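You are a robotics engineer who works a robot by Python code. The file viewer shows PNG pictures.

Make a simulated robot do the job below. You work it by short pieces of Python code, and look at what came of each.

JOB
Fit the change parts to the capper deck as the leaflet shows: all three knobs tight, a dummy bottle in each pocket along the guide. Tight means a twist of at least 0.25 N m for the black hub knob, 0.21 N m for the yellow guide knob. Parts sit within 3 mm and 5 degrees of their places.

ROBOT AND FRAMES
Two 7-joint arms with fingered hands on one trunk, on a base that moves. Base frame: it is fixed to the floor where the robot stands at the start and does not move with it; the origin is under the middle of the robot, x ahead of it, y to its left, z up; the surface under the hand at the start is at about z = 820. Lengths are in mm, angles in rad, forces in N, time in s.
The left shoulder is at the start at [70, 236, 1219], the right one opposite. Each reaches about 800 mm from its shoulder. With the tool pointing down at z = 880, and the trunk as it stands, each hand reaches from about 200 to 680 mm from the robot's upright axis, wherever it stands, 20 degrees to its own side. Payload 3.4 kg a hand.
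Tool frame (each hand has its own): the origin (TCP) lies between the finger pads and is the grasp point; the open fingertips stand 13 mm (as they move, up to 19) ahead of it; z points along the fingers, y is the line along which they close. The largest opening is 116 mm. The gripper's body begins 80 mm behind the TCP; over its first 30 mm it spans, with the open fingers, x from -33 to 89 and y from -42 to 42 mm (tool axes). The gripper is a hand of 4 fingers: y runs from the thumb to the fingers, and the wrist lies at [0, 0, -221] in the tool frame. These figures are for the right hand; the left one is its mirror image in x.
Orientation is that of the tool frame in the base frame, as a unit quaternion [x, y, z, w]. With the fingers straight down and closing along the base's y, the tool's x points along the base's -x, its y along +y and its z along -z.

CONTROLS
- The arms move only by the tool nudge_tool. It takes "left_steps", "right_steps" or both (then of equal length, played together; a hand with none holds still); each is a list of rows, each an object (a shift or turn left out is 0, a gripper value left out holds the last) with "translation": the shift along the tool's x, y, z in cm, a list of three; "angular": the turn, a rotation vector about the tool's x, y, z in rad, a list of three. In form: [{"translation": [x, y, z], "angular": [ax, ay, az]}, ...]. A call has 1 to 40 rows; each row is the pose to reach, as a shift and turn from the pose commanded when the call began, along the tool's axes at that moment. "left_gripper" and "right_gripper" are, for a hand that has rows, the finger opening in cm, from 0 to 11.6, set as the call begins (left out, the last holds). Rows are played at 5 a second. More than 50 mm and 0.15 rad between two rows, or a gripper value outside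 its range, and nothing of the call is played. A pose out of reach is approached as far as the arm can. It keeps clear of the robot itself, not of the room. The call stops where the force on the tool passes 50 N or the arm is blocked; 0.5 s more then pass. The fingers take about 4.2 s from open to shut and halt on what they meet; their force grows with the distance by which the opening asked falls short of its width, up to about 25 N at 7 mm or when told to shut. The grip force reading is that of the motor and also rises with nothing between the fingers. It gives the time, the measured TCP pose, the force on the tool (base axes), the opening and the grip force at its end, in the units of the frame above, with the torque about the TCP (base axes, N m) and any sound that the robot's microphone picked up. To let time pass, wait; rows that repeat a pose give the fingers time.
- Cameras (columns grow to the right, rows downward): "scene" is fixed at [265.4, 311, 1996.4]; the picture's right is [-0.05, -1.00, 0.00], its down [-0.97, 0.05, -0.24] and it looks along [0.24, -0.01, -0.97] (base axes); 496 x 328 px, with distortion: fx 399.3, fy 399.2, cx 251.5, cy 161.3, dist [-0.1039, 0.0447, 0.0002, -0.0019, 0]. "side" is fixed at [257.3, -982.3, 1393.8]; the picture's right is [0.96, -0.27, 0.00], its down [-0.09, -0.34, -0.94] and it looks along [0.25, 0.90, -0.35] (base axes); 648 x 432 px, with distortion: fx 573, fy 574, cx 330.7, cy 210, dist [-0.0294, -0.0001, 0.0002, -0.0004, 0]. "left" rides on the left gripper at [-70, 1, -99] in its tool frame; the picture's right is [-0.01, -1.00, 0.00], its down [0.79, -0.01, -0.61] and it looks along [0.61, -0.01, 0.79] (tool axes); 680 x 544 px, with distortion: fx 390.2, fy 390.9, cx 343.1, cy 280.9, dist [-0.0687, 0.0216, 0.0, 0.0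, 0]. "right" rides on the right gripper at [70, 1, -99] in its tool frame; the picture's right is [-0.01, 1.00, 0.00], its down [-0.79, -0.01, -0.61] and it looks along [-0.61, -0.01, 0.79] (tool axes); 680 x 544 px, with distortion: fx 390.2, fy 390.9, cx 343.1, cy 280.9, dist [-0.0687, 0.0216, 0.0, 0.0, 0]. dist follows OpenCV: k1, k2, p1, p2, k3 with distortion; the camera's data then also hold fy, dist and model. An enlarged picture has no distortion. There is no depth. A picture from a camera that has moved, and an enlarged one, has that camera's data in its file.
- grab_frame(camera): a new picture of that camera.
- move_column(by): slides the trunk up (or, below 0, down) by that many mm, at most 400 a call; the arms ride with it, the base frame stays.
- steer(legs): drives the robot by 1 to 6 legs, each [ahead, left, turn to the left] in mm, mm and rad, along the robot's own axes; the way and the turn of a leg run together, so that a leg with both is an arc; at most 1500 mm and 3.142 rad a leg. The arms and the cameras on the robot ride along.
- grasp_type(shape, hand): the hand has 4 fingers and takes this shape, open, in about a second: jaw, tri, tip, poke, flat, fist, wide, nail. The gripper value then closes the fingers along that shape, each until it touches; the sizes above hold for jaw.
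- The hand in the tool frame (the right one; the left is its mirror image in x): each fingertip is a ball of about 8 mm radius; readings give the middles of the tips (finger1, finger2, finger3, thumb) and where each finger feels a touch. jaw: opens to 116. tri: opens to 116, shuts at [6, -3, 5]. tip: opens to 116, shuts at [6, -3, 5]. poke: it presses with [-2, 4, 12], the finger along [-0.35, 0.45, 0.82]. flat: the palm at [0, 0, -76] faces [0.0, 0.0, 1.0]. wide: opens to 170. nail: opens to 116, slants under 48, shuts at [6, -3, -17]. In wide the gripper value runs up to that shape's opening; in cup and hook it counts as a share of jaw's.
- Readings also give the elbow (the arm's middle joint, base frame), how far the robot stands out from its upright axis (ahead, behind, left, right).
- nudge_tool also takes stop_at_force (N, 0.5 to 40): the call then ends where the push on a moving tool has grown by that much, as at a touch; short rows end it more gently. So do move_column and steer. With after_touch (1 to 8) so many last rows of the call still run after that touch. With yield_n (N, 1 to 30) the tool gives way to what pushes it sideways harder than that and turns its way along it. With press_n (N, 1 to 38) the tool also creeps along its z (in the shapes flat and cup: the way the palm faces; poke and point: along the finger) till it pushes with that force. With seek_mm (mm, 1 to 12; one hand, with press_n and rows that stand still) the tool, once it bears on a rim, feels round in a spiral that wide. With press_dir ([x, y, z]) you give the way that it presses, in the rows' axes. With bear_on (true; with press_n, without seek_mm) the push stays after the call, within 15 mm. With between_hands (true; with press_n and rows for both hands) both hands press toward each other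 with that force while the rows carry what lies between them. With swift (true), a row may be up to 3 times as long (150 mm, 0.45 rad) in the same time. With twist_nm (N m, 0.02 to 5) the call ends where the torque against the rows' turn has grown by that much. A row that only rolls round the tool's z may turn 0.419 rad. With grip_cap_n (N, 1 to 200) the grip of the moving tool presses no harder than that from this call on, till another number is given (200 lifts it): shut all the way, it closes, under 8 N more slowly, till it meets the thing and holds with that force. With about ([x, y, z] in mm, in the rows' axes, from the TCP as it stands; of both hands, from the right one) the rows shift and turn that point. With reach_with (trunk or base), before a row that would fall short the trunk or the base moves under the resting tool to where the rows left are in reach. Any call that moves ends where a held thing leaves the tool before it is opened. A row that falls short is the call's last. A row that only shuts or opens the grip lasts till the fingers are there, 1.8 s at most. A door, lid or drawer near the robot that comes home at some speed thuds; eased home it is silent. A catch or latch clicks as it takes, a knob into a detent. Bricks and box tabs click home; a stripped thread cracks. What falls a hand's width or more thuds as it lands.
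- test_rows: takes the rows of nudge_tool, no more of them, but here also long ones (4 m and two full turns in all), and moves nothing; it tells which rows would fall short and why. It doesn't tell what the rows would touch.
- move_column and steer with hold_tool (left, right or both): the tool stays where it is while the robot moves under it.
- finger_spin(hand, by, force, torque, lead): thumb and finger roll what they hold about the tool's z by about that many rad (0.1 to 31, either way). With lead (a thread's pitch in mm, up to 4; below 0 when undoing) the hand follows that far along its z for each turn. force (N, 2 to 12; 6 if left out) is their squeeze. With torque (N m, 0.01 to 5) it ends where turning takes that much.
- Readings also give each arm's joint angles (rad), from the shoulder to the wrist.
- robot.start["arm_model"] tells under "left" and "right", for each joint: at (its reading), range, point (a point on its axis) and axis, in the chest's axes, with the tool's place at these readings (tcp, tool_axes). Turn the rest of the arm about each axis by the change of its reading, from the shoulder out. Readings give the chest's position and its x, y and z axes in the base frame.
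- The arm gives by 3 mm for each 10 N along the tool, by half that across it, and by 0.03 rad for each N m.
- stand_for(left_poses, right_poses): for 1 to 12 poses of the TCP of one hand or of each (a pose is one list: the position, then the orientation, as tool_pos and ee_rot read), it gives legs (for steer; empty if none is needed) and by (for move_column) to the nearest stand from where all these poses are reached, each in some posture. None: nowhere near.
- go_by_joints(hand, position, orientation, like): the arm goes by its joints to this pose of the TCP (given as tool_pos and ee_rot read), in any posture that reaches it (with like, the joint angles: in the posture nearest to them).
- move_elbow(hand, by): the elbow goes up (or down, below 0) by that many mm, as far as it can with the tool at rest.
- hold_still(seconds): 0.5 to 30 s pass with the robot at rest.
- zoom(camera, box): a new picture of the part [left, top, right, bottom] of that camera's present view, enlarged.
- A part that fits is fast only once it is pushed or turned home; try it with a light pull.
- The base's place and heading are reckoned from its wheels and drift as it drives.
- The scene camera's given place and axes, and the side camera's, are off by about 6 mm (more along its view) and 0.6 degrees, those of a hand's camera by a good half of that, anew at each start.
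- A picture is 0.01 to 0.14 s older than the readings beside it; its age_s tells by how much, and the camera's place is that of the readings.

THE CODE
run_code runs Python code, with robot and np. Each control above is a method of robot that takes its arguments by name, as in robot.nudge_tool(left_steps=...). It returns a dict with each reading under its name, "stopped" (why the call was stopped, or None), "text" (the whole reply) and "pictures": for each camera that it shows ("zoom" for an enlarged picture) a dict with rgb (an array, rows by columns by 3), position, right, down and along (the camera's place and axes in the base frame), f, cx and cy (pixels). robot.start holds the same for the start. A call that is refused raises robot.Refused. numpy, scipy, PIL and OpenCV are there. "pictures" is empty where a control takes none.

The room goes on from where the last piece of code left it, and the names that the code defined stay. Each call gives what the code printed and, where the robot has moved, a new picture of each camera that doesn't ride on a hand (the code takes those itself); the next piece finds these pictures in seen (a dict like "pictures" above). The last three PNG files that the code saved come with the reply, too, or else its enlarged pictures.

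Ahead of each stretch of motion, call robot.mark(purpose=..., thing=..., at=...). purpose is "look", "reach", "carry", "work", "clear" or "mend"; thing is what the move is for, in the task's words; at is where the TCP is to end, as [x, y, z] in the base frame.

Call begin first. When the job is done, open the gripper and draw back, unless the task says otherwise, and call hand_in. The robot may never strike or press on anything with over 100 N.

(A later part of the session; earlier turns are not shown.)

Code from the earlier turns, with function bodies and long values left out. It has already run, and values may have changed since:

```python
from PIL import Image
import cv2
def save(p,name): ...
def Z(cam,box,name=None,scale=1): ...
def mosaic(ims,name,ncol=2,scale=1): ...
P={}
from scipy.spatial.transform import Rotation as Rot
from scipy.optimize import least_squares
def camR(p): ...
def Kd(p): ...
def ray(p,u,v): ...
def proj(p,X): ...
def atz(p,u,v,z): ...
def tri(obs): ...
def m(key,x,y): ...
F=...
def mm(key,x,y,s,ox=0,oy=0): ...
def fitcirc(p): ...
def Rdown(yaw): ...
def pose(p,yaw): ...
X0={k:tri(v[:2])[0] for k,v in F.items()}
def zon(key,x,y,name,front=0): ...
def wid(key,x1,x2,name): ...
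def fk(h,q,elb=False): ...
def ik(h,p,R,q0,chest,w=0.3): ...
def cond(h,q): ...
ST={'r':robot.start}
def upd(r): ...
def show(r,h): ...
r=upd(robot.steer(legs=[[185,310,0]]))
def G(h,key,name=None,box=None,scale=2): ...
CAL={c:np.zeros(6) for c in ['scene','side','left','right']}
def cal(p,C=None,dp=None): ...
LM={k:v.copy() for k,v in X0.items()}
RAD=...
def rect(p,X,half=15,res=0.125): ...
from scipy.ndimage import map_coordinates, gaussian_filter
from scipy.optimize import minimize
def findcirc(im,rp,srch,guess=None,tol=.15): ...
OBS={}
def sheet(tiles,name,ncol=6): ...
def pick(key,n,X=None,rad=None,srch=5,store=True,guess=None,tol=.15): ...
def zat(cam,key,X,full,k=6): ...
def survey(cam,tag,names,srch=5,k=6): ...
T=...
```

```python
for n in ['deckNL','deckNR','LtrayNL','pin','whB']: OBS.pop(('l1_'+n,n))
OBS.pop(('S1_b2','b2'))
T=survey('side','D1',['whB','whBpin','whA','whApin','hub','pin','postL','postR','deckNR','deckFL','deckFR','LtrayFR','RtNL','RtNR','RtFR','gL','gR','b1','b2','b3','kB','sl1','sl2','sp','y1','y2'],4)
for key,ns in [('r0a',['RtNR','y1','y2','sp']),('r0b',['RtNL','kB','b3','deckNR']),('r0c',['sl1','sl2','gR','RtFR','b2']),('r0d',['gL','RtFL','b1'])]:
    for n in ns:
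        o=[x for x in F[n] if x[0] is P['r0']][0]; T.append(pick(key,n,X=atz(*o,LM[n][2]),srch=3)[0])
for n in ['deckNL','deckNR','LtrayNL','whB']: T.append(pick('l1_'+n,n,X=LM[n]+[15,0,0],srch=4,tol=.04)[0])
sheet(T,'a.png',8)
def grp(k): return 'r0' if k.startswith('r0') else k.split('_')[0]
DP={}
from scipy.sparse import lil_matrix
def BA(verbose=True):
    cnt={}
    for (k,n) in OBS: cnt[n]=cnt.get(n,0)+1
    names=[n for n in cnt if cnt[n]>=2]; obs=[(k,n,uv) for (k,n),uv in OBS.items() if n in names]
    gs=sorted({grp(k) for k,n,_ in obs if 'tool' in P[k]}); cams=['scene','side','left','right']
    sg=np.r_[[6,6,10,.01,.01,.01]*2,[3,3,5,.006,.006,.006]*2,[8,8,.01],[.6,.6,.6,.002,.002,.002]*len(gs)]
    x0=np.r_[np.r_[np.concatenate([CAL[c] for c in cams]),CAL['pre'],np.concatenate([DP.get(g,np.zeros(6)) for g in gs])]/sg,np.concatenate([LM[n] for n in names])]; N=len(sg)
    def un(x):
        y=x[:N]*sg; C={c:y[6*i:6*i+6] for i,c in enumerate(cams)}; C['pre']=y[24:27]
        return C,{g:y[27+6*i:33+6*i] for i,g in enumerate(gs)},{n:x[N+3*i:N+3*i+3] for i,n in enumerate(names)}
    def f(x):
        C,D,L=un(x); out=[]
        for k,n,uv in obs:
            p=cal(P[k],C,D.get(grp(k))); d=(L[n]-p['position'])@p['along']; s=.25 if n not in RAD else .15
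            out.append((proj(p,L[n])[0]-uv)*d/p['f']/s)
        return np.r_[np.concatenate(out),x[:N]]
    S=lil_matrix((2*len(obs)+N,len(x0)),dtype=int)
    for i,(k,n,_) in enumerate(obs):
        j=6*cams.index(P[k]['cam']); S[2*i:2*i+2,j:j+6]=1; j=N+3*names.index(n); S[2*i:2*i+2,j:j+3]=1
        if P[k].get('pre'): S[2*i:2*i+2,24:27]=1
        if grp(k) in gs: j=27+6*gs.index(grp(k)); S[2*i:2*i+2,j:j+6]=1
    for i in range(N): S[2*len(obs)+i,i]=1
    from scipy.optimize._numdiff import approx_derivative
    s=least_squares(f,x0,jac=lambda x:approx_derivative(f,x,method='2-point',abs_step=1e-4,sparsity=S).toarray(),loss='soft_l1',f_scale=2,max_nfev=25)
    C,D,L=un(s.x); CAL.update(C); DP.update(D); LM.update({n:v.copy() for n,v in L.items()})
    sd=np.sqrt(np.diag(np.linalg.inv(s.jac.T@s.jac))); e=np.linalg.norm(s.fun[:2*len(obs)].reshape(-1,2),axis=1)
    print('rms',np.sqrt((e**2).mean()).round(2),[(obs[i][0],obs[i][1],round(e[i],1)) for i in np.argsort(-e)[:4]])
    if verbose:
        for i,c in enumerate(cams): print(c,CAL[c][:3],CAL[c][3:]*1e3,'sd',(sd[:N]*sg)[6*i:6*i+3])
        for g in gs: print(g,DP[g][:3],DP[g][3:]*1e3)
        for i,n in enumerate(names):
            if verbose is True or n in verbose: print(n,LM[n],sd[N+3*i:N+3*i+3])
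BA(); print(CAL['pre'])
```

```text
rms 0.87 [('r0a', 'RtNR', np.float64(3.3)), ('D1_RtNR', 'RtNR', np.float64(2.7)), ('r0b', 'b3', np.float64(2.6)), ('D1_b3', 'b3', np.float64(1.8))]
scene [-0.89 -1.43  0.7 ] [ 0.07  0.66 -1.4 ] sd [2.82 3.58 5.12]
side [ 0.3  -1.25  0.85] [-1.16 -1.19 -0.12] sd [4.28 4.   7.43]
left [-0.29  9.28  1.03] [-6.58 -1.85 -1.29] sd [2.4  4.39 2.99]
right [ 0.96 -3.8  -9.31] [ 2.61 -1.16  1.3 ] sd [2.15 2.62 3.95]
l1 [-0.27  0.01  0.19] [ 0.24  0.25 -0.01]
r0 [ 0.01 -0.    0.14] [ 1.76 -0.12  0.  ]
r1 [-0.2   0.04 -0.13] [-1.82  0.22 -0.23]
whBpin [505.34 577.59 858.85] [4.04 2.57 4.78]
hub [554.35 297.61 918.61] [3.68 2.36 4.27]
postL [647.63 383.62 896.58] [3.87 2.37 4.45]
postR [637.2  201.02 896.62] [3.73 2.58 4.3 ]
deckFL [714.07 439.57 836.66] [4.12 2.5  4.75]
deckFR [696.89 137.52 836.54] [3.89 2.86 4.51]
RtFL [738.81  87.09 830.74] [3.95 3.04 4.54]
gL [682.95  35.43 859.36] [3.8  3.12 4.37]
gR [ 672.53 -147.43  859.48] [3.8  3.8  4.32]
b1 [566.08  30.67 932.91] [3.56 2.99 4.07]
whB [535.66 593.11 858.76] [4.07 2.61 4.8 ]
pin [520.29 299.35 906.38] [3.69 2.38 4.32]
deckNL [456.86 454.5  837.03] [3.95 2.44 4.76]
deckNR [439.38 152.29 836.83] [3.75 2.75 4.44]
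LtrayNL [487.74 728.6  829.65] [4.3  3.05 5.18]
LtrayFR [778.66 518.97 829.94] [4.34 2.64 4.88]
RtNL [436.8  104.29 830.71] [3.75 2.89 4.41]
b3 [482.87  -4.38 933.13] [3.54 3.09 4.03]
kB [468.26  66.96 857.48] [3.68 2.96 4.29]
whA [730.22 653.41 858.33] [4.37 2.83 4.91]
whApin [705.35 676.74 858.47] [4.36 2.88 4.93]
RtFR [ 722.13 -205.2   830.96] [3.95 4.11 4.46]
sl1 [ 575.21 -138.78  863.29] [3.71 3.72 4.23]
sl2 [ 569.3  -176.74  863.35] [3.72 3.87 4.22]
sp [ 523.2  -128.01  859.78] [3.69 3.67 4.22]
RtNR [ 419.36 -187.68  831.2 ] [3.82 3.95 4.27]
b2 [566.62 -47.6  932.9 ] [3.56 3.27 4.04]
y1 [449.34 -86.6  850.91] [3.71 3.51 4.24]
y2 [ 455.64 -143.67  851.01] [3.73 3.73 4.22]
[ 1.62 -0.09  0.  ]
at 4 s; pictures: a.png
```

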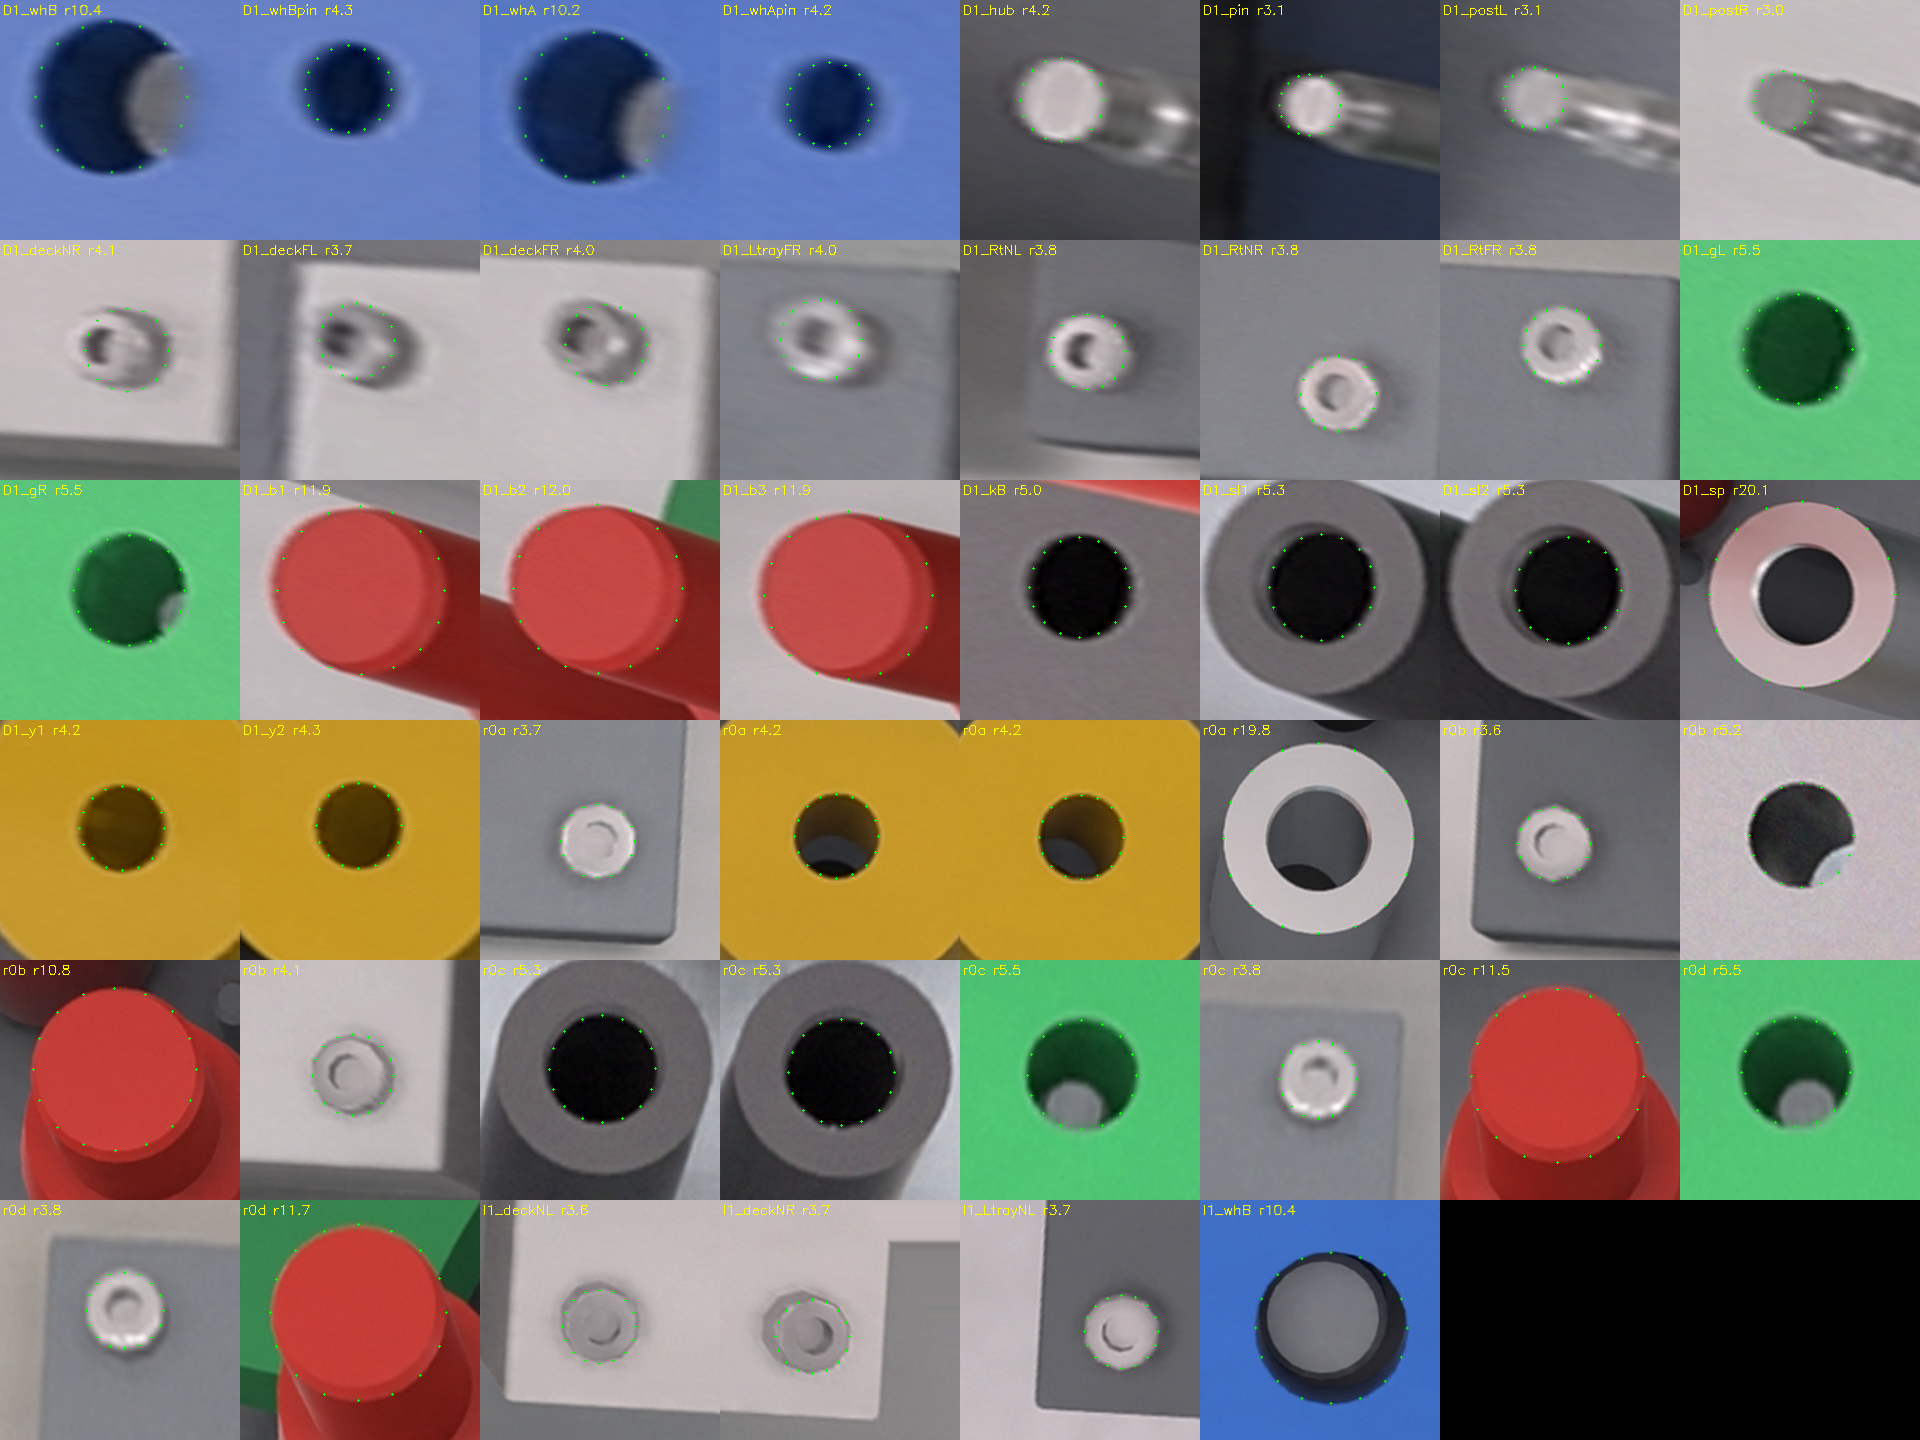

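```python
_cal=cal
def cal(p,C=None,dp=None):
    if p['cam'] in('scene','side'): p['pre']=True
    return _cal(p,C,dp)
def calk(k): return cal(P[k],None,DP.get(grp(k)))
BA(); print(CAL['pre']*[1,1,1000])
def ang(a,b): d=LM[b]-LM[a]; return np.degrees(np.arctan2(d[1],d[0]))%360
print(ang('whB','whBpin'),ang('whA','whApin'),ang('hub','pin'),ang('postR','postL'),ang('gR','gL'))
print(Rot.from_quat([0,1,0,0]).inv().as_quat())
```

```text
rms 0.93 [('r0a', 'RtNR', np.float64(3.1)), ('r0b', 'b3', np.float64(2.5)), ('S1_b1', 'b1', np.float64(2.3)), ('D1_RtNR', 'RtNR', np.float64(2.0))]
scene [-0.92 -1.78  0.21] [-1.49  0.75 -1.22] sd [2.86 5.56 4.28]
side [-1.04 -1.57 -0.32] [-1.5  -1.32  0.72] sd [5.09 3.78 3.59]
left [-0.29  9.32  1.08] [-6.62 -1.88 -1.27] sd [1.68 3.88 2.93]
right [ 0.97 -3.8  -9.32] [ 2.61 -1.16  1.3 ] sd [1.   2.45 3.5 ]
l1 [-0.27  0.01  0.19] [ 0.24  0.25 -0.01]
r0 [ 0.01 -0.    0.14] [ 1.77 -0.12  0.  ]
r1 [-0.2   0.04 -0.13] [-1.83  0.22 -0.23]
whBpin [505.32 577.6  858.87] [3.71 1.41 4.52]
hub [554.36 297.65 918.62] [3.45 0.03 4.1 ]
postL [647.63 383.62 896.58] [3.62 0.38 4.25]
postR [637.2  201.02 896.62] [3.53 0.67 4.13]
deckFL [714.07 439.57 836.66] [3.89 0.63 4.52]
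deckFR [696.89 137.52 836.54] [3.72 1.13 4.33]
RtFL [738.8   87.1  830.73] [3.77 1.45 4.37]
gL [682.96  35.42 859.34] [3.66 1.51 4.21]
gR [ 672.54 -147.44  859.46] [3.77 2.28 4.18]
b1 [566.1   30.66 932.91] [3.47 1.23 3.93]
whB [535.65 593.13 858.78] [3.75 1.42 4.54]
pin [520.3  299.36 906.4 ] [3.47 0.26 4.14]
deckNL [456.86 454.5  837.03] [3.67 1.   4.53]
deckNR [439.38 152.29 836.84] [3.69 0.6  4.27]
LtrayNL [487.74 728.6  829.65] [3.92 2.21 4.87]
LtrayFR [778.65 518.97 829.93] [4.11 0.91 4.64]
RtNL [436.79 104.29 830.71] [3.75 0.79 4.24]
b3 [482.89  -4.38 933.15] [3.53 1.24 3.9 ]
kB [468.25  66.96 857.49] [3.68 0.94 4.14]
whA [730.2  653.4  858.32] [4.14 1.42 4.64]
whApin [705.34 676.74 858.46] [4.13 1.55 4.65]
RtFR [ 722.13 -205.21  830.94] [3.89 2.67 4.32]
sl1 [ 575.22 -138.79  863.28] [3.78 2.02 4.1 ]
sl2 [ 569.31 -176.75  863.34] [3.83 2.18 4.1 ]
sp [ 523.2  -128.02  859.78] [3.82 1.87 4.09]
RtNR [ 419.4  -187.69  831.2 ] [4.1  1.99 4.15]
b2 [566.63 -47.61 932.9 ] [3.53 1.59 3.91]
y1 [449.34 -86.6  850.91] [3.86 1.58 4.11]
y2 [ 455.64 -143.67  851.01] [3.93 1.83 4.09]
[ 1.62 -0.09  0.17]
207.11146165675666 136.81588755220656 177.12388277660213 86.73119364572224 86.73986936441841
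[-0. -1. -0.  0.]
at 4 s; pictures: none, as the robot has not moved
```

```python
_G=G
def G(h,key,name=None,box=None,scale=2):
    p=_G(h,key,name,box,scale)
    if h in('scene','side'): p['pre']=True
    return p
BA(['whB','whA','hub','pin','postL','postR','deckFL','sp']); print(CAL['pre']*[1,1,1000])
print(ang('whB','whBpin'),ang('whA','whApin'),ang('hub','pin'),ang('postR','postL'),ang('gR','gL'))
```

```text
rms 0.68 [('r0b', 'b3', np.float64(2.5)), ('D1_b3', 'b3', np.float64(1.7)), ('r1_deckFR', 'deckFR', np.float64(1.5)), ('D1_postR', 'postR', np.float64(1.4))]
scene [-1.86 -3.45  5.88] [ 3.92  1.78 -0.14] sd [3.3  3.6  4.87]
side [4.31 2.13 1.59] [-1.66  1.54 -2.83] sd [4.01 3.49 6.55]
left [ 0.35  1.61 -0.15] [-0.05 -1.83 -0.09] sd [2.34 2.57 2.72]
right [ 0.26 -0.67 -0.87] [-1.13 -2.52  1.5 ] sd [2.22 2.33 2.61]
l1 [-0.05 -0.01  0.04] [ 0.18 -0.08 -0.13]
r0 [-0.07 -0.01  0.05] [ 2.1   0.21 -0.15]
r1 [ 0.04  0.02 -0.06] [-2.3  -0.35 -0.15]
hub [563.73 296.22 913.71] [2.75 2.41 3.42]
postL [657.36 382.29 891.72] [2.81 2.36 3.62]
postR [646.74 199.46 891.98] [2.82 2.68 3.52]
deckFL [724.23 438.24 831.78] [3.01 2.47 3.96]
whB [545.57 592.21 853.19] [3.01 2.57 3.93]
pin [529.71 298.04 901.27] [2.8  2.43 3.47]
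whA [740.55 652.48 853.27] [3.19 2.81 4.07]
sp [ 532.39 -129.97  855.13] [3.28 3.98 3.53]
[ 1.83 -0.98  0.64]
207.07135711517063 136.7775803793137 176.9377613129056 86.67384367601387 86.68505770002415
at 4 s; pictures: none, as the robot has not moved
```

```python
CH=np.array([188,310,1288.])
CMD={}
tgt=[545.5,592.2,960]; yw=np.radians(87.07)
q,e=ik('left',tgt,Rdown(yw),np.array([.6,1.1,-1.1,2,-2.1,1.3,.75]),CH); print(q,e,fk('left',q,1)[2][3]+CH)
robot.mark(purpose='reach',thing='lower star wheel',at=[545,592,834])
r=upd(robot.go_by_joints(hand='left',position=tgt,orientation=list(map(float,Rdown(yw).as_quat())),like=list(map(float,q)))); show(r,'left')
CMD['left']=(np.array(tgt,float),Rdown(yw))
r=upd(robot.grasp_type(shape='wide',hand='left')); print(r['text'])
G('left','l2','a.png');
```

```text
[ 0.68  1.3  -1.    2.2  -1.92  1.46  0.81] 0.000171569942915633 [ 328.41  802.17 1223.35]
t 7.5 left pos [547.  592.1 959.2] ypr [87.08  0.08 -0.08] F [0.6, -0.1, -0.1] T [0.03, 0.03, 0.02] open 115.9 gf 0.0 stopped None
time: 8.4
left_tool_pos: [547.0, 592.0, 959.5]
left_ee_rot: [-0.689, 0.725, 0.0, -0.001]
left_ft_force: [-0.3, 0.7, -0.9]
left_wrist_torque: [-0.02, 0.01, 0.03]
left_opening: 168.4
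left_gripper_force: 0.0
left_shape: wide
left_fingertips: [[-19.5, 94.6, -13.0], [18.3, 94.4, -12.7], [17.8, -93.6, -12.2], [-19.0, -93.5, -12.4]]
left_joint angles: [0.658, 1.321, -0.974, 2.224, -1.913, 1.456, 0.812]
left_elbow: [326.6, 804.3, 1225.8]
right_tool_pos: [588.6, 232.1, 1175.1]
right_ee_rot: [0.005, 1.0, 0.0, -0.001]
right_ft_force: [-0.3, 0.5, -0.3]
right_wrist_torque: [-0.01, -0.02, 0.02]
right_opening: 115.9
right_gripper_force: 0.1
right_shape: jaw
right_fingertips: [[18.9, 66.0, 5.3], [-19.6, 65.7, 5.5], [-19.1, -65.7, 4.5], [19.3, -65.6, 5.3]]
right_joint angles: [1.436, 0.469, -1.082, 1.887, 1.587, -2.014, -0.18]
right_elbow: [509.3, -29.9, 1266.0]
trunk travel left (down, up): [-795.0, 145.0]
robot x, y, heading: [188.4, 309.4, -0.008]
stands out: [464.0, 263.0, 566.0, 405.0]
chest position: [189.0, 310.8, 1288.0]
chest axes: [[1.0, -0.0088, -0.0024], [0.0088, 1.0, -0.0009], [0.0024, 0.0009, 1.0]]
at 8 s; pictures: scene, side, a.png
```

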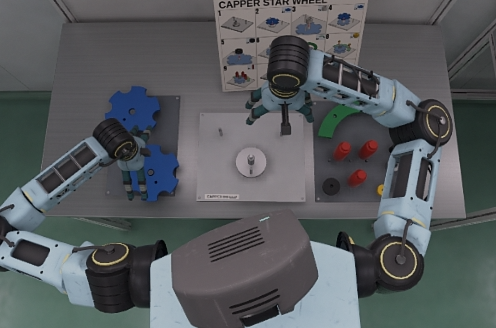

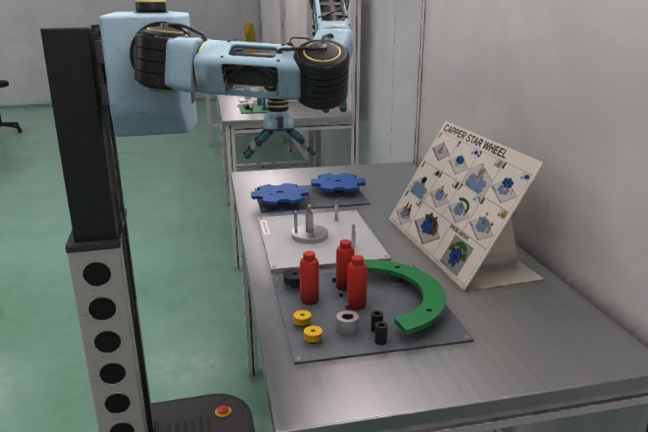

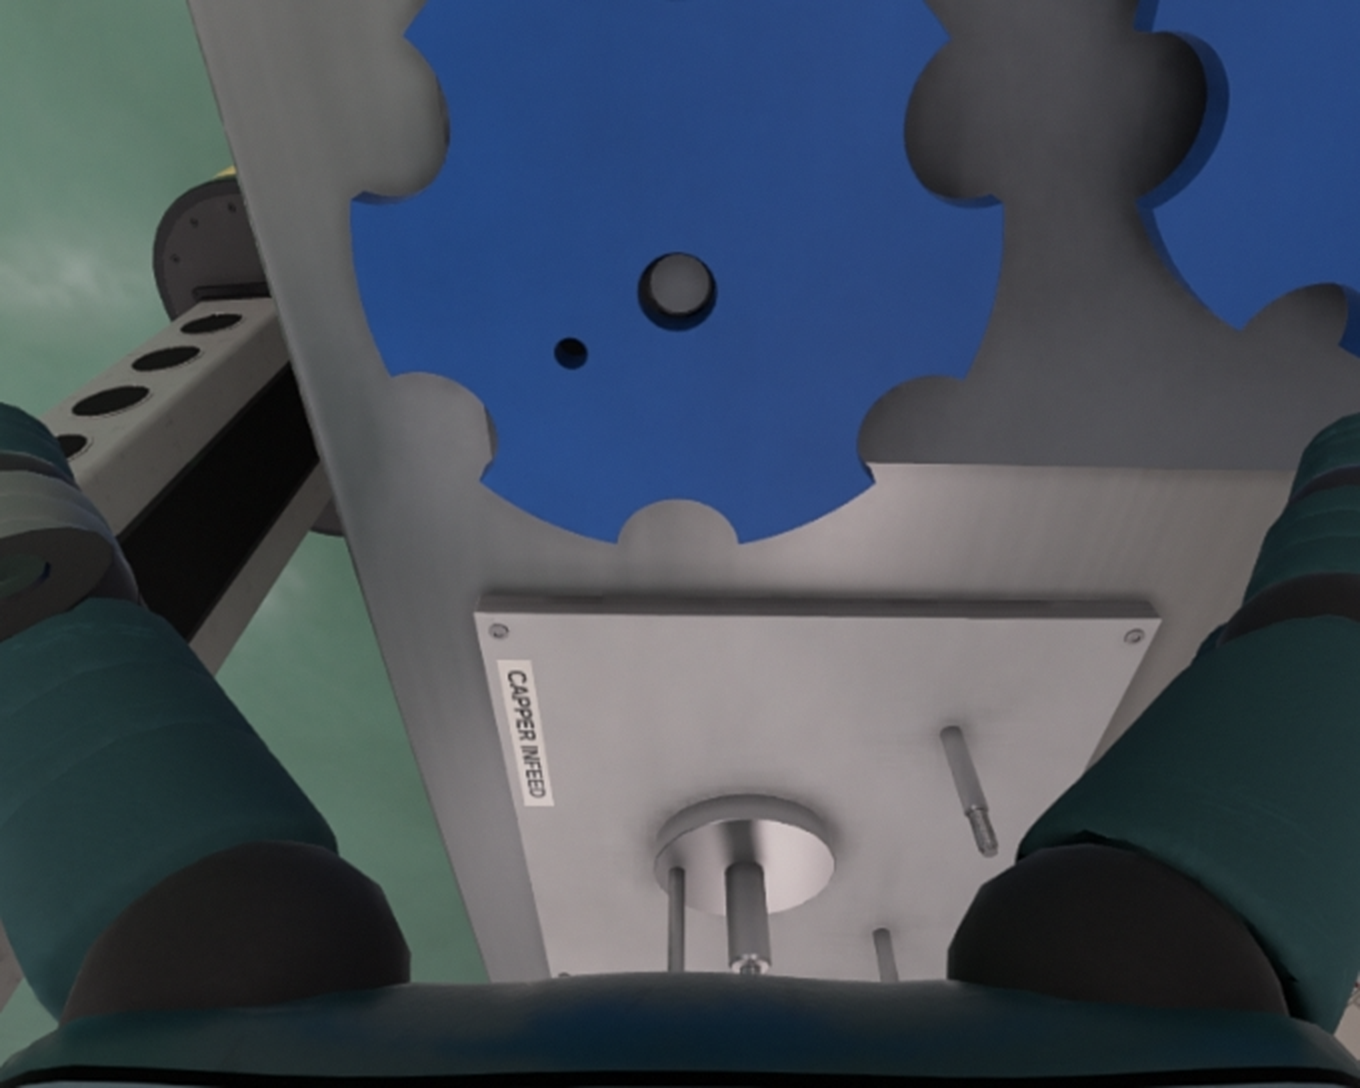

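```python
T=survey('left','l2',['whB','whBpin','deckNL','deckFL','postL'],6,k=4); sheet(T,'a.png')
BA(['whB','whBpin','whA','hub','pin'])
G('side','t1','b.png',box=[226,105,334,177]);
```

```text
rms 0.67 [('r0b', 'b3', np.float64(2.5)), ('D1_b3', 'b3', np.float64(1.7)), ('r1_deckFR', 'deckFR', np.float64(1.5)), ('D1_postR', 'postR', np.float64(1.4))]
scene [-0.6  -3.15  6.7 ] [ 2.59  1.93 -0.79] sd [2.66 3.03 3.72]
side [4.18 1.96 2.09] [-1.7   0.33 -1.76] sd [3.82 3.23 4.75]
left [1.98 2.41 0.76] [-2.58 -1.52  0.  ] sd [0.94 1.83 2.26]
right [-0.59 -1.32 -1.86] [ 0.19 -2.09  0.96] sd [1.44 1.85 2.37]
l1 [-0.1   0.01  0.07] [0.63 0.06 0.74]
l2 [ 0.09  0.02 -0.03] [-0.12 -0.41 -0.91]
r0 [-0.06  0.    0.22] [ 2.15  0.23 -0.23]
r1 [ 0.   -0.03 -0.23] [-2.3  -0.26  0.02]
whBpin [513.08 575.06 854.38] [0.81 0.89 3.17]
hub [561.93 295.26 914.55] [1.13 1.35 2.89]
whB [543.38 590.57 854.34] [0.8  0.86 3.18]
pin [527.94 297.04 902.18] [1.15 1.37 2.92]
whA [737.91 650.89 854.16] [1.06 1.06 3.22]
at 8 s; pictures: a.png, b.png
```

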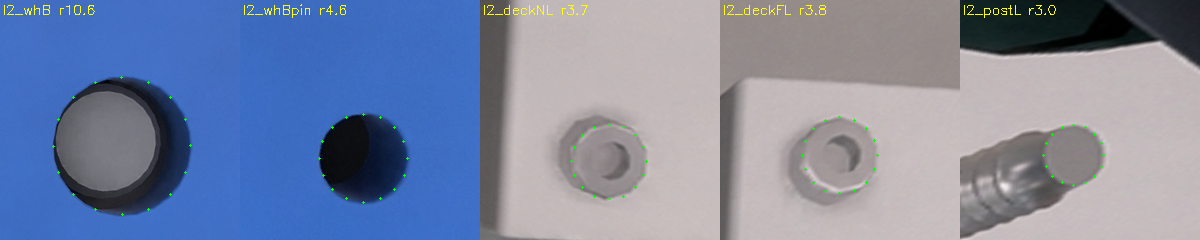

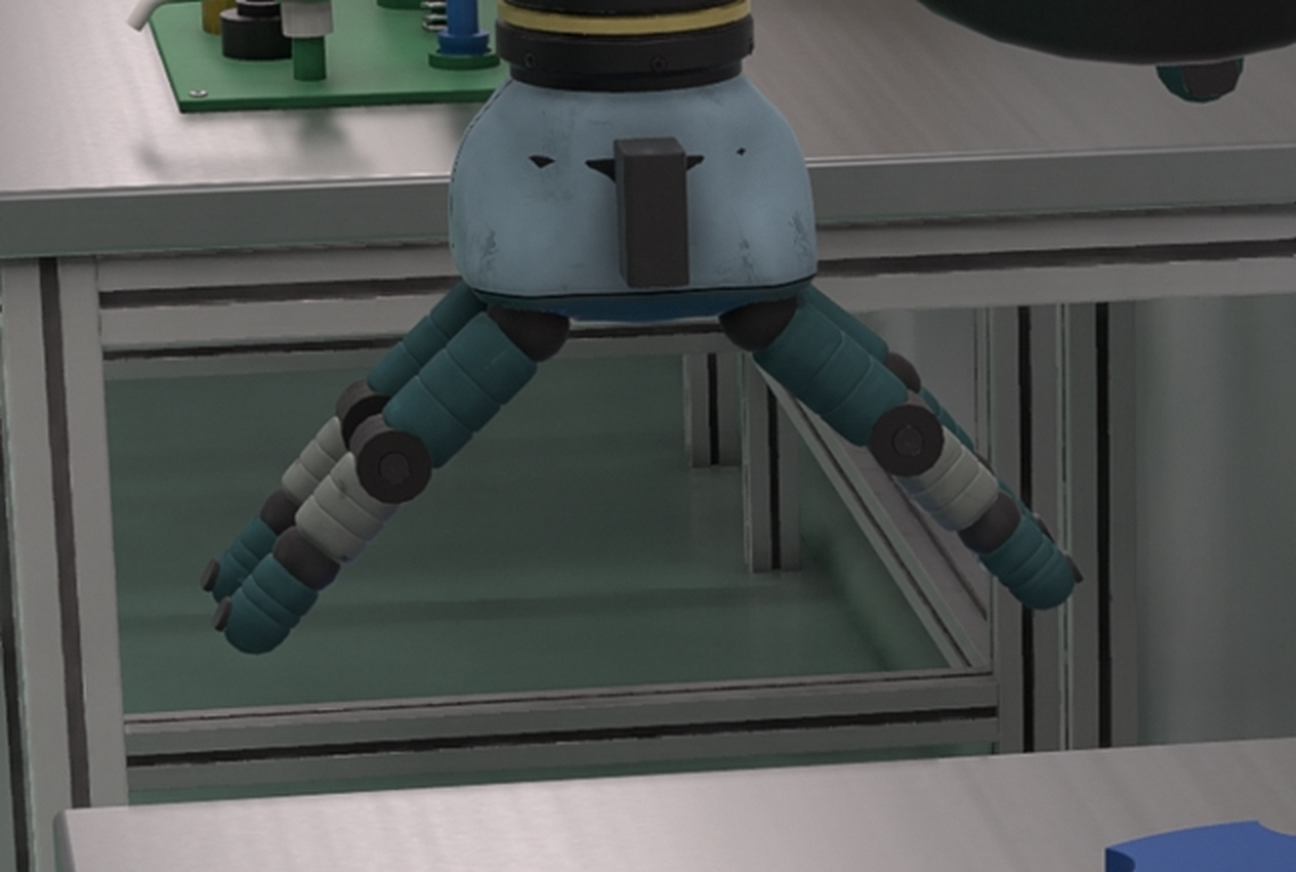

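```python
def tips(h,r=None):
    r=r or ST['r']; return Rot.from_quat(r[h+'_ee_rot']).apply(r[h+'_fingertips'])+r[h+'_tool_pos']
def overlay(key,name,pts=(),balls=(),circles=(),scale=2,gain=1):
    p=calk(key); im=cv2.resize(np.clip(p['rgb']*float(gain),0,255).astype(np.uint8),None,fx=scale,fy=scale,interpolation=cv2.INTER_CUBIC)
    f=lambda uv:tuple(int(round(v*16)) for v in (uv+.5)*scale-.5)
    for X in pts: cv2.circle(im,f(proj(p,X)[0]),32,(255,0,255),-1,cv2.LINE_AA,4)
    for X,rr in balls:
        d=(X-p['position'])@p['along']; cv2.circle(im,f(proj(p,X)[0]),int(16*rr/d*p['f']*scale),(255,255,0),1,cv2.LINE_AA,4)
    for X,rr in circles:
        for t in np.linspace(0,2*np.pi,36,endpoint=False): cv2.circle(im,f(proj(p,np.array(X)+[rr*np.cos(t),rr*np.sin(t),0])[0]),16,(0,255,0),-1,cv2.LINE_AA,4)
    if name: Image.fromarray(im).save(name)
    return im
overlay('t1','a.png',balls=[(t,8) for t in tips('left')]+[(t,8) for t in tips('right')])
print((proj(calk('t1'),tips('left'))+.5)*2-.5)
tl=Rot.from_quat(P['l1']['tool'][1]).apply(robot.start['left_fingertips'])+P['l1']['tool'][0]
overlay('l1','b.png',balls=[(t,8) for t in tl]);
```

```text
[[ 243.15  572.55]
 [ 257.02  613.92]
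 [1047.32  573.65]
 [1018.68  535.43]]
at 8 s; pictures: a.png, b.png
```

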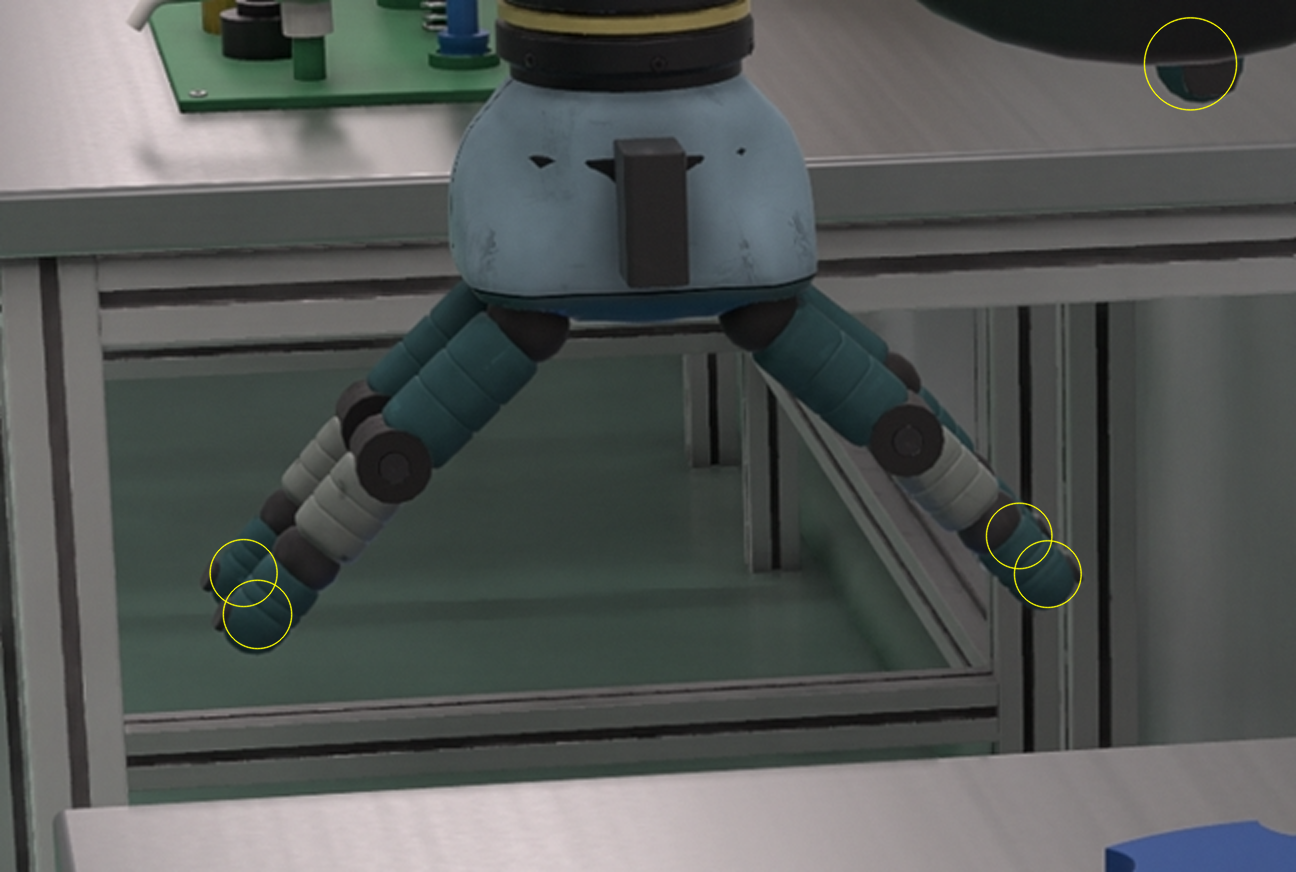

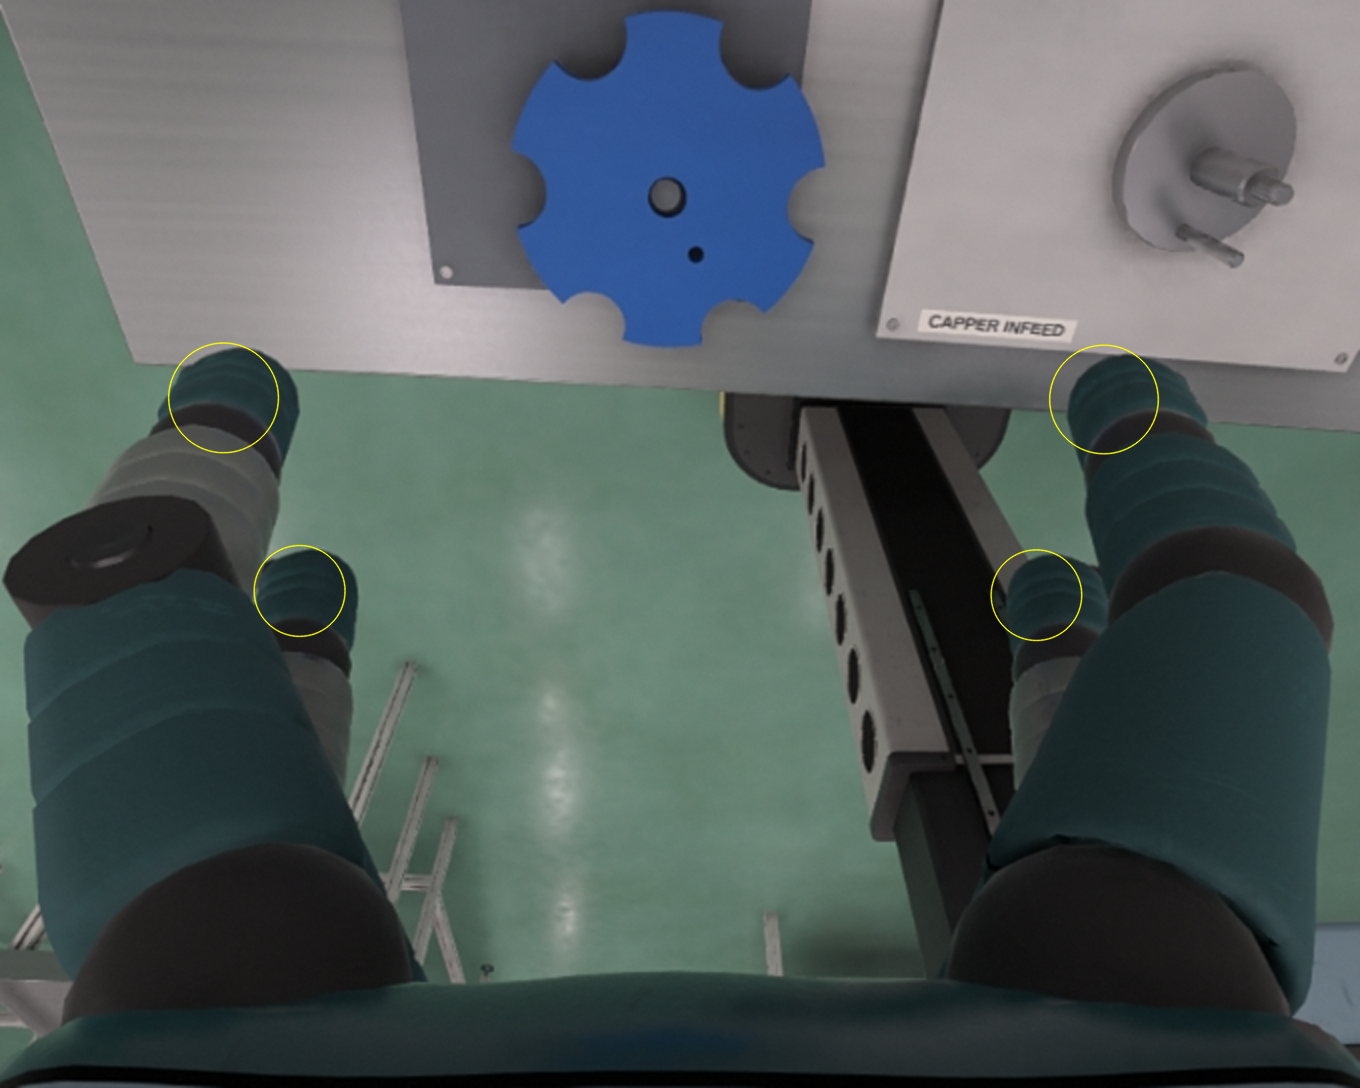

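```python
NOM={}
for h,ks in [('left',['l0','l1','l2']),('right',['r0','r1'])]:
    ts=[];Rs=[]
    for k in ks:
        p=P[k]; R=Rot.from_quat(p['tool'][1]); ts.append(R.inv().apply(p['position']-p['tool'][0])); Rs.append(R.inv()*Rot.from_matrix(camR(p)))
    NOM[h]=(np.mean(ts,0),Rot.concatenate(Rs).mean()); print(h,np.array(ts))
def prep(p):
    if '_R' in p and ('tool' not in p or '_T' in p): return
    if 'tool' in p:
        t,Rn=NOM[p['cam']]; R=Rot.concatenate([Rot.from_quat(p['tool'][1]),Rot.from_matrix(camR(p))*Rn.inv()]).mean()
        o=(p['tool'][0]+p['position']-R.apply(t))/2; p['_T']=(o,R); p['_o']=o+R.apply(t); p['_R']=(R*Rn).as_matrix()
    else: p['_R']=camR(p)
def cal(p,C=None,dp=None):
    prep(p); C=C or CAL; c=C[p['cam']]; R=p['_R']
    o=np.array(p.get('_o',p['position']))+R@c[:3]; R=R@Rot.from_rotvec(c[3:]).as_matrix()
    if dp is not None:
        Q=Rot.from_rotvec(dp[3:]).as_matrix(); t=p['_T'][0]; o=t+Q@(o-t)+dp[:3]; R=Q@R
    if p.get('pre') or p['cam'] in('scene','side'):
        Q=Rot.from_rotvec([0,0,C['pre'][2]]).as_matrix(); o=Q@o+np.r_[C['pre'][:2],0]; R=Q@R
    q={k:p[k] for k in ('f','cx','cy','fy','dist','rgb') if k in p}; q.update(position=o,right=R[:,0],down=R[:,1],along=R[:,2]); return q
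def intool(p,C=None):
    C=C or CAL; t,Rn=NOM[p['cam']]; c=C[p['cam']]; R=Rn.as_matrix(); o=t+R@c[:3]; R=R@Rot.from_rotvec(c[3:]).as_matrix()
    q={k:p[k] for k in ('f','cx','cy','fy','dist','rgb') if k in p}; q.update(position=o,right=R[:,0],down=R[:,1],along=R[:,2]); return q
def truepose(k):
    prep(P[k]); o,R=P[k]['_T']; d=DP.get(grp(k),np.zeros(6)); return o+d[:3],Rot.from_rotvec(d[3:])*R
def ypr(R): return (R*Rot.from_quat([0,1,0,0]).inv()).as_euler('ZYX',degrees=True)
ims=[]
for k in ['l1','r1']:
    for (x,y) in [(120,200),(155,297),(528,300),(563,203)]:
        ims.append(cv2.resize(np.clip(P[k]['rgb'][y-45:y+45,x-45:x+45]*1.5,0,255).astype(np.uint8),None,fx=5,fy=5,interpolation=cv2.INTER_CUBIC))
mosaic(ims,'a.png',4)
```

```text
left [[-68.6    0.4  -96.8 ]
 [-71.01  -0.97 -99.44]
 [-69.55   3.99 -99.3 ]]
right [[ 70.3   -0.3  -99.32]
 [ 68.9    0.01 -99.26]]
at 8 s; pictures: a.png
```

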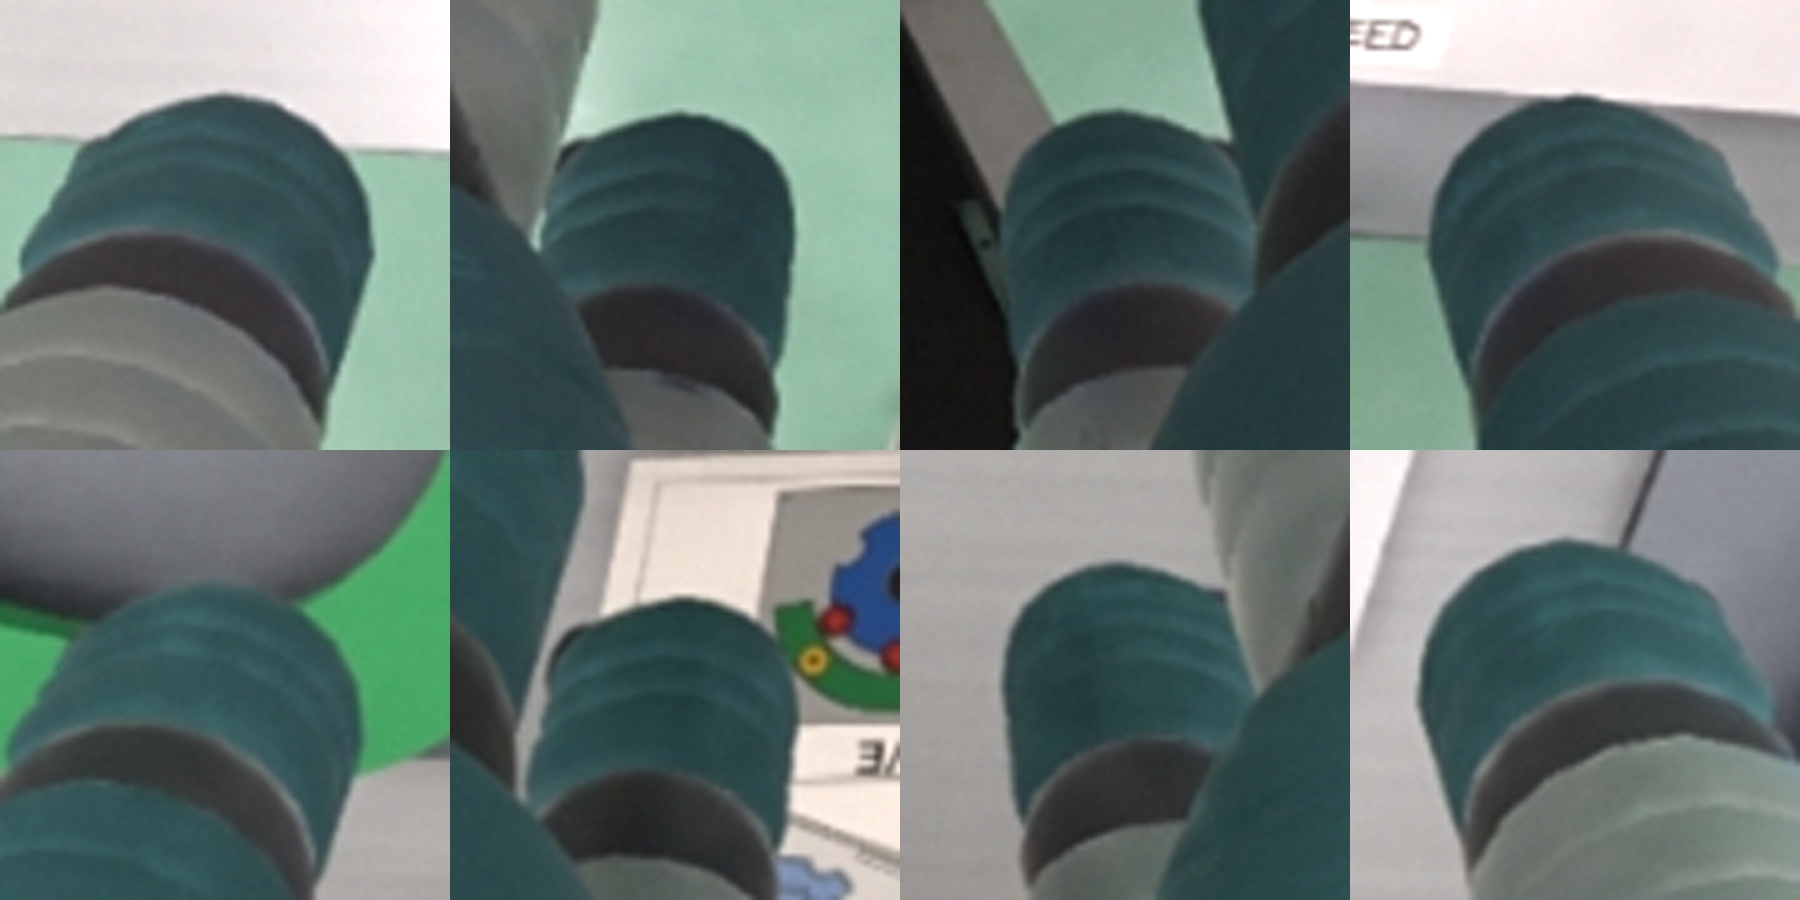

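```python
org=[(75,155),(110,252),(483,255),(518,158)]
sil={'left':([[(225,94),(300,118),(345,165),(370,235)],[(230,112),(300,133),(335,180),(345,230)],[(215,111),(150,131),(112,180),(102,230)],[(225,96),(150,120),(100,172),(78,245)]],[(-19,66,5),(19,66,5),(19,-66,5),(-19,-66,5)],'l1'),
'right':([[(225,132),(295,152),(342,205),(360,280)],[(240,147),(305,175),(340,225),(348,270)],[(215,112),(150,130),(112,180),(103,235)],[(220,89),(145,113),(90,170),(69,240)]],[(19,-66,5),(-19,-66,5),(-19,66,5),(19,66,5)],'r1')}
SIL={}
for h,(pp,cs,k) in sil.items():
    K,d=Kd(P[k]); rs=[];cc=[]
    for o,ps,c in zip(org,pp,cs):
        for x,y in ps:
            u=cv2.undistortPoints(np.array([[[o[0]+(x+.5)/5-.5,o[1]+(y+.5)/5-.5]]]),K,d)[0,0]; v=np.r_[u,1]; rs.append(v/np.linalg.norm(v)); cc.append(c)
    SIL[h]=(np.array(rs),np.array(cc,float))
def silres(C):
    out=[]
    for h in('left','right'):
        t,Rn=NOM[h]; c=C[h]; R=Rn.as_matrix(); o=t+R@c[:3]; R=R@Rot.from_rotvec(c[3:]).as_matrix()
        out.append(np.linalg.norm(np.cross(SIL[h][1]-o,SIL[h][0]@R.T),axis=1))
    out=np.concatenate(out); return np.r_[(out-out.mean())/.5,(out.mean()-7.5)/.6]
from scipy.optimize._numdiff import approx_derivative
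def fproj(p,X):
    c=X-p['position']; z=c@p['along']; x=c@p['right']/z; y=c@p['down']/z
    if 'dist' in p: return proj(p,X)[0],z
    return np.array([p['f']*x+p['cx'],p.get('fy',p['f'])*y+p['cy']]),z
def BA(verbose=True):
    cnt={}
    for (k,n) in OBS: cnt[n]=cnt.get(n,0)+1
    names=[n for n in cnt if cnt[n]>=2]; obs=[(k,n,uv) for (k,n),uv in OBS.items() if n in names]
    gs=sorted({grp(k) for k,n,_ in obs if 'tool' in P[k]}); cams=['scene','side','left','right']
    sg=np.r_[[6,6,10,.01,.01,.01]*2,[3,3,5,.006,.006,.006]*2,[10,10,.01],[.9,.9,.7,.002,.002,.002]*len(gs)]
    x0=np.r_[np.r_[np.concatenate([CAL[c] for c in cams]),CAL['pre'],np.concatenate([DP.get(g,np.zeros(6)) for g in gs])]/sg,np.concatenate([LM[n] for n in names])]; N=len(sg)
    def un(x):
        y=x[:N]*sg; C={c:y[6*i:6*i+6] for i,c in enumerate(cams)}; C['pre']=y[24:27]
        return C,{g:y[27+6*i:33+6*i] for i,g in enumerate(gs)},{n:x[N+3*i:N+3*i+3] for i,n in enumerate(names)}
    def f(x):
        C,D,L=un(x); out=[]; cache={}
        for k,n,uv in obs:
            g=grp(k) if 'tool' in P[k] else P[k]['cam']
            if g not in cache: cache[g]=cal(P[k],C,D.get(g))
            p={a:P[k][a] for a in ('f','cx','cy','fy','dist') if a in P[k]}; p.update({a:cache[g][a] for a in('position','right','down','along')})
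            u,d=fproj(p,L[n]); out.append((u-uv)*d/p['f']/(.3 if n not in RAD else .15))
        return np.r_[np.concatenate(out),x[:N],silres(C)]
    S=lil_matrix((2*len(obs)+N+33,len(x0)),dtype=int)
    for i,(k,n,_) in enumerate(obs):
        j=6*cams.index(P[k]['cam']); S[2*i:2*i+2,j:j+6]=1; j=N+3*names.index(n); S[2*i:2*i+2,j:j+3]=1; S[2*i:2*i+2,24:27]=1
        if grp(k) in gs: j=27+6*gs.index(grp(k)); S[2*i:2*i+2,j:j+6]=1
    for i in range(N): S[2*len(obs)+i,i]=1
    S[2*len(obs)+N:,12:24]=1
    s=least_squares(f,x0,jac=lambda x:approx_derivative(f,x,method='2-point',abs_step=1e-4,sparsity=S).toarray(),loss='soft_l1',f_scale=2,max_nfev=12)
    C,D,L=un(s.x); CAL.update(C); DP.update(D); LM.update({n:v.copy() for n,v in L.items()})
    sd=np.sqrt(np.diag(np.linalg.inv(s.jac.T@s.jac))); e=np.linalg.norm(s.fun[:2*len(obs)].reshape(-1,2),axis=1)
    print('rms',np.sqrt((e**2).mean()).round(2),[(obs[i][0],obs[i][1],float(round(e[i],1))) for i in np.argsort(-e)[:3]])
    if verbose:
        for i,c in enumerate(cams):
            if i>1: print(c,CAL[c][:3],CAL[c][3:]*1e3,'sd',(sd[:N]*sg)[6*i:6*i+3])
        for i,n in enumerate(names):
            if verbose is True or n in verbose: print(n,LM[n],sd[N+3*i:N+3*i+3])
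BA(['whB','whBpin','whA','hub','pin']); print(silres(CAL)); print({g:(d[:3],d[3:]*1e3) for g,d in DP.items()})
o,R=truepose('l2'); print(o,ypr(R))
```

```text
rms 1.47 [('l2_whB', 'whB', 4.8), ('l1_whB', 'whB', 4.7), ('l2_whBpin', 'whBpin', 4.7)]
left [ 0.98  2.52 -0.4 ] [-1.59 -0.11  1.81] sd [0.47 0.58 0.98]
right [ 0.31 -1.06 -1.84] [ 0.43 -2.47  0.91] sd [0.62 0.67 0.97]
whBpin [513.11 575.21 854.34] [0.78 0.77 1.64]
hub [561.91 295.33 914.53] [0.82 0.93 1.28]
whB [543.42 590.74 854.31] [0.78 0.77 1.64]
pin [527.94 297.04 902.19] [0.83 0.96 1.32]
whA [737.92 650.91 854.17] [1.   0.96 1.67]
[-2.71 -1.66 -0.67  1.29 -0.89 -0.04  0.23  1.05 -2.03 -1.55 -0.8   0.65 -3.48 -2.74 -1.25  1.3   1.86 -0.11 -3.09 -4.98  2.2  -1.43 -4.13 -4.55  3.28  4.32
  3.59  2.82  3.1   3.7   3.54  3.19  0.26]
{'l1': (array([ 0.05, -0.24,  0.06]), array([ 0.19, -0.22,  0.86])), 'r0': (array([-0.07, -0.03,  0.23]), array([ 2.06,  0.16, -0.21])), 'r1': (array([-0.05, -0.09, -0.27]), array([-2.32, -0.15, -0.03])), 'l2': (array([-0.2 , -0.2 ,  0.04]), array([-0.28, -0.26, -1.07]))}
[545.37 591.73 959.97] [87.01  0.16  0.05]
at 8 s; pictures: none, as the robot has not moved
```

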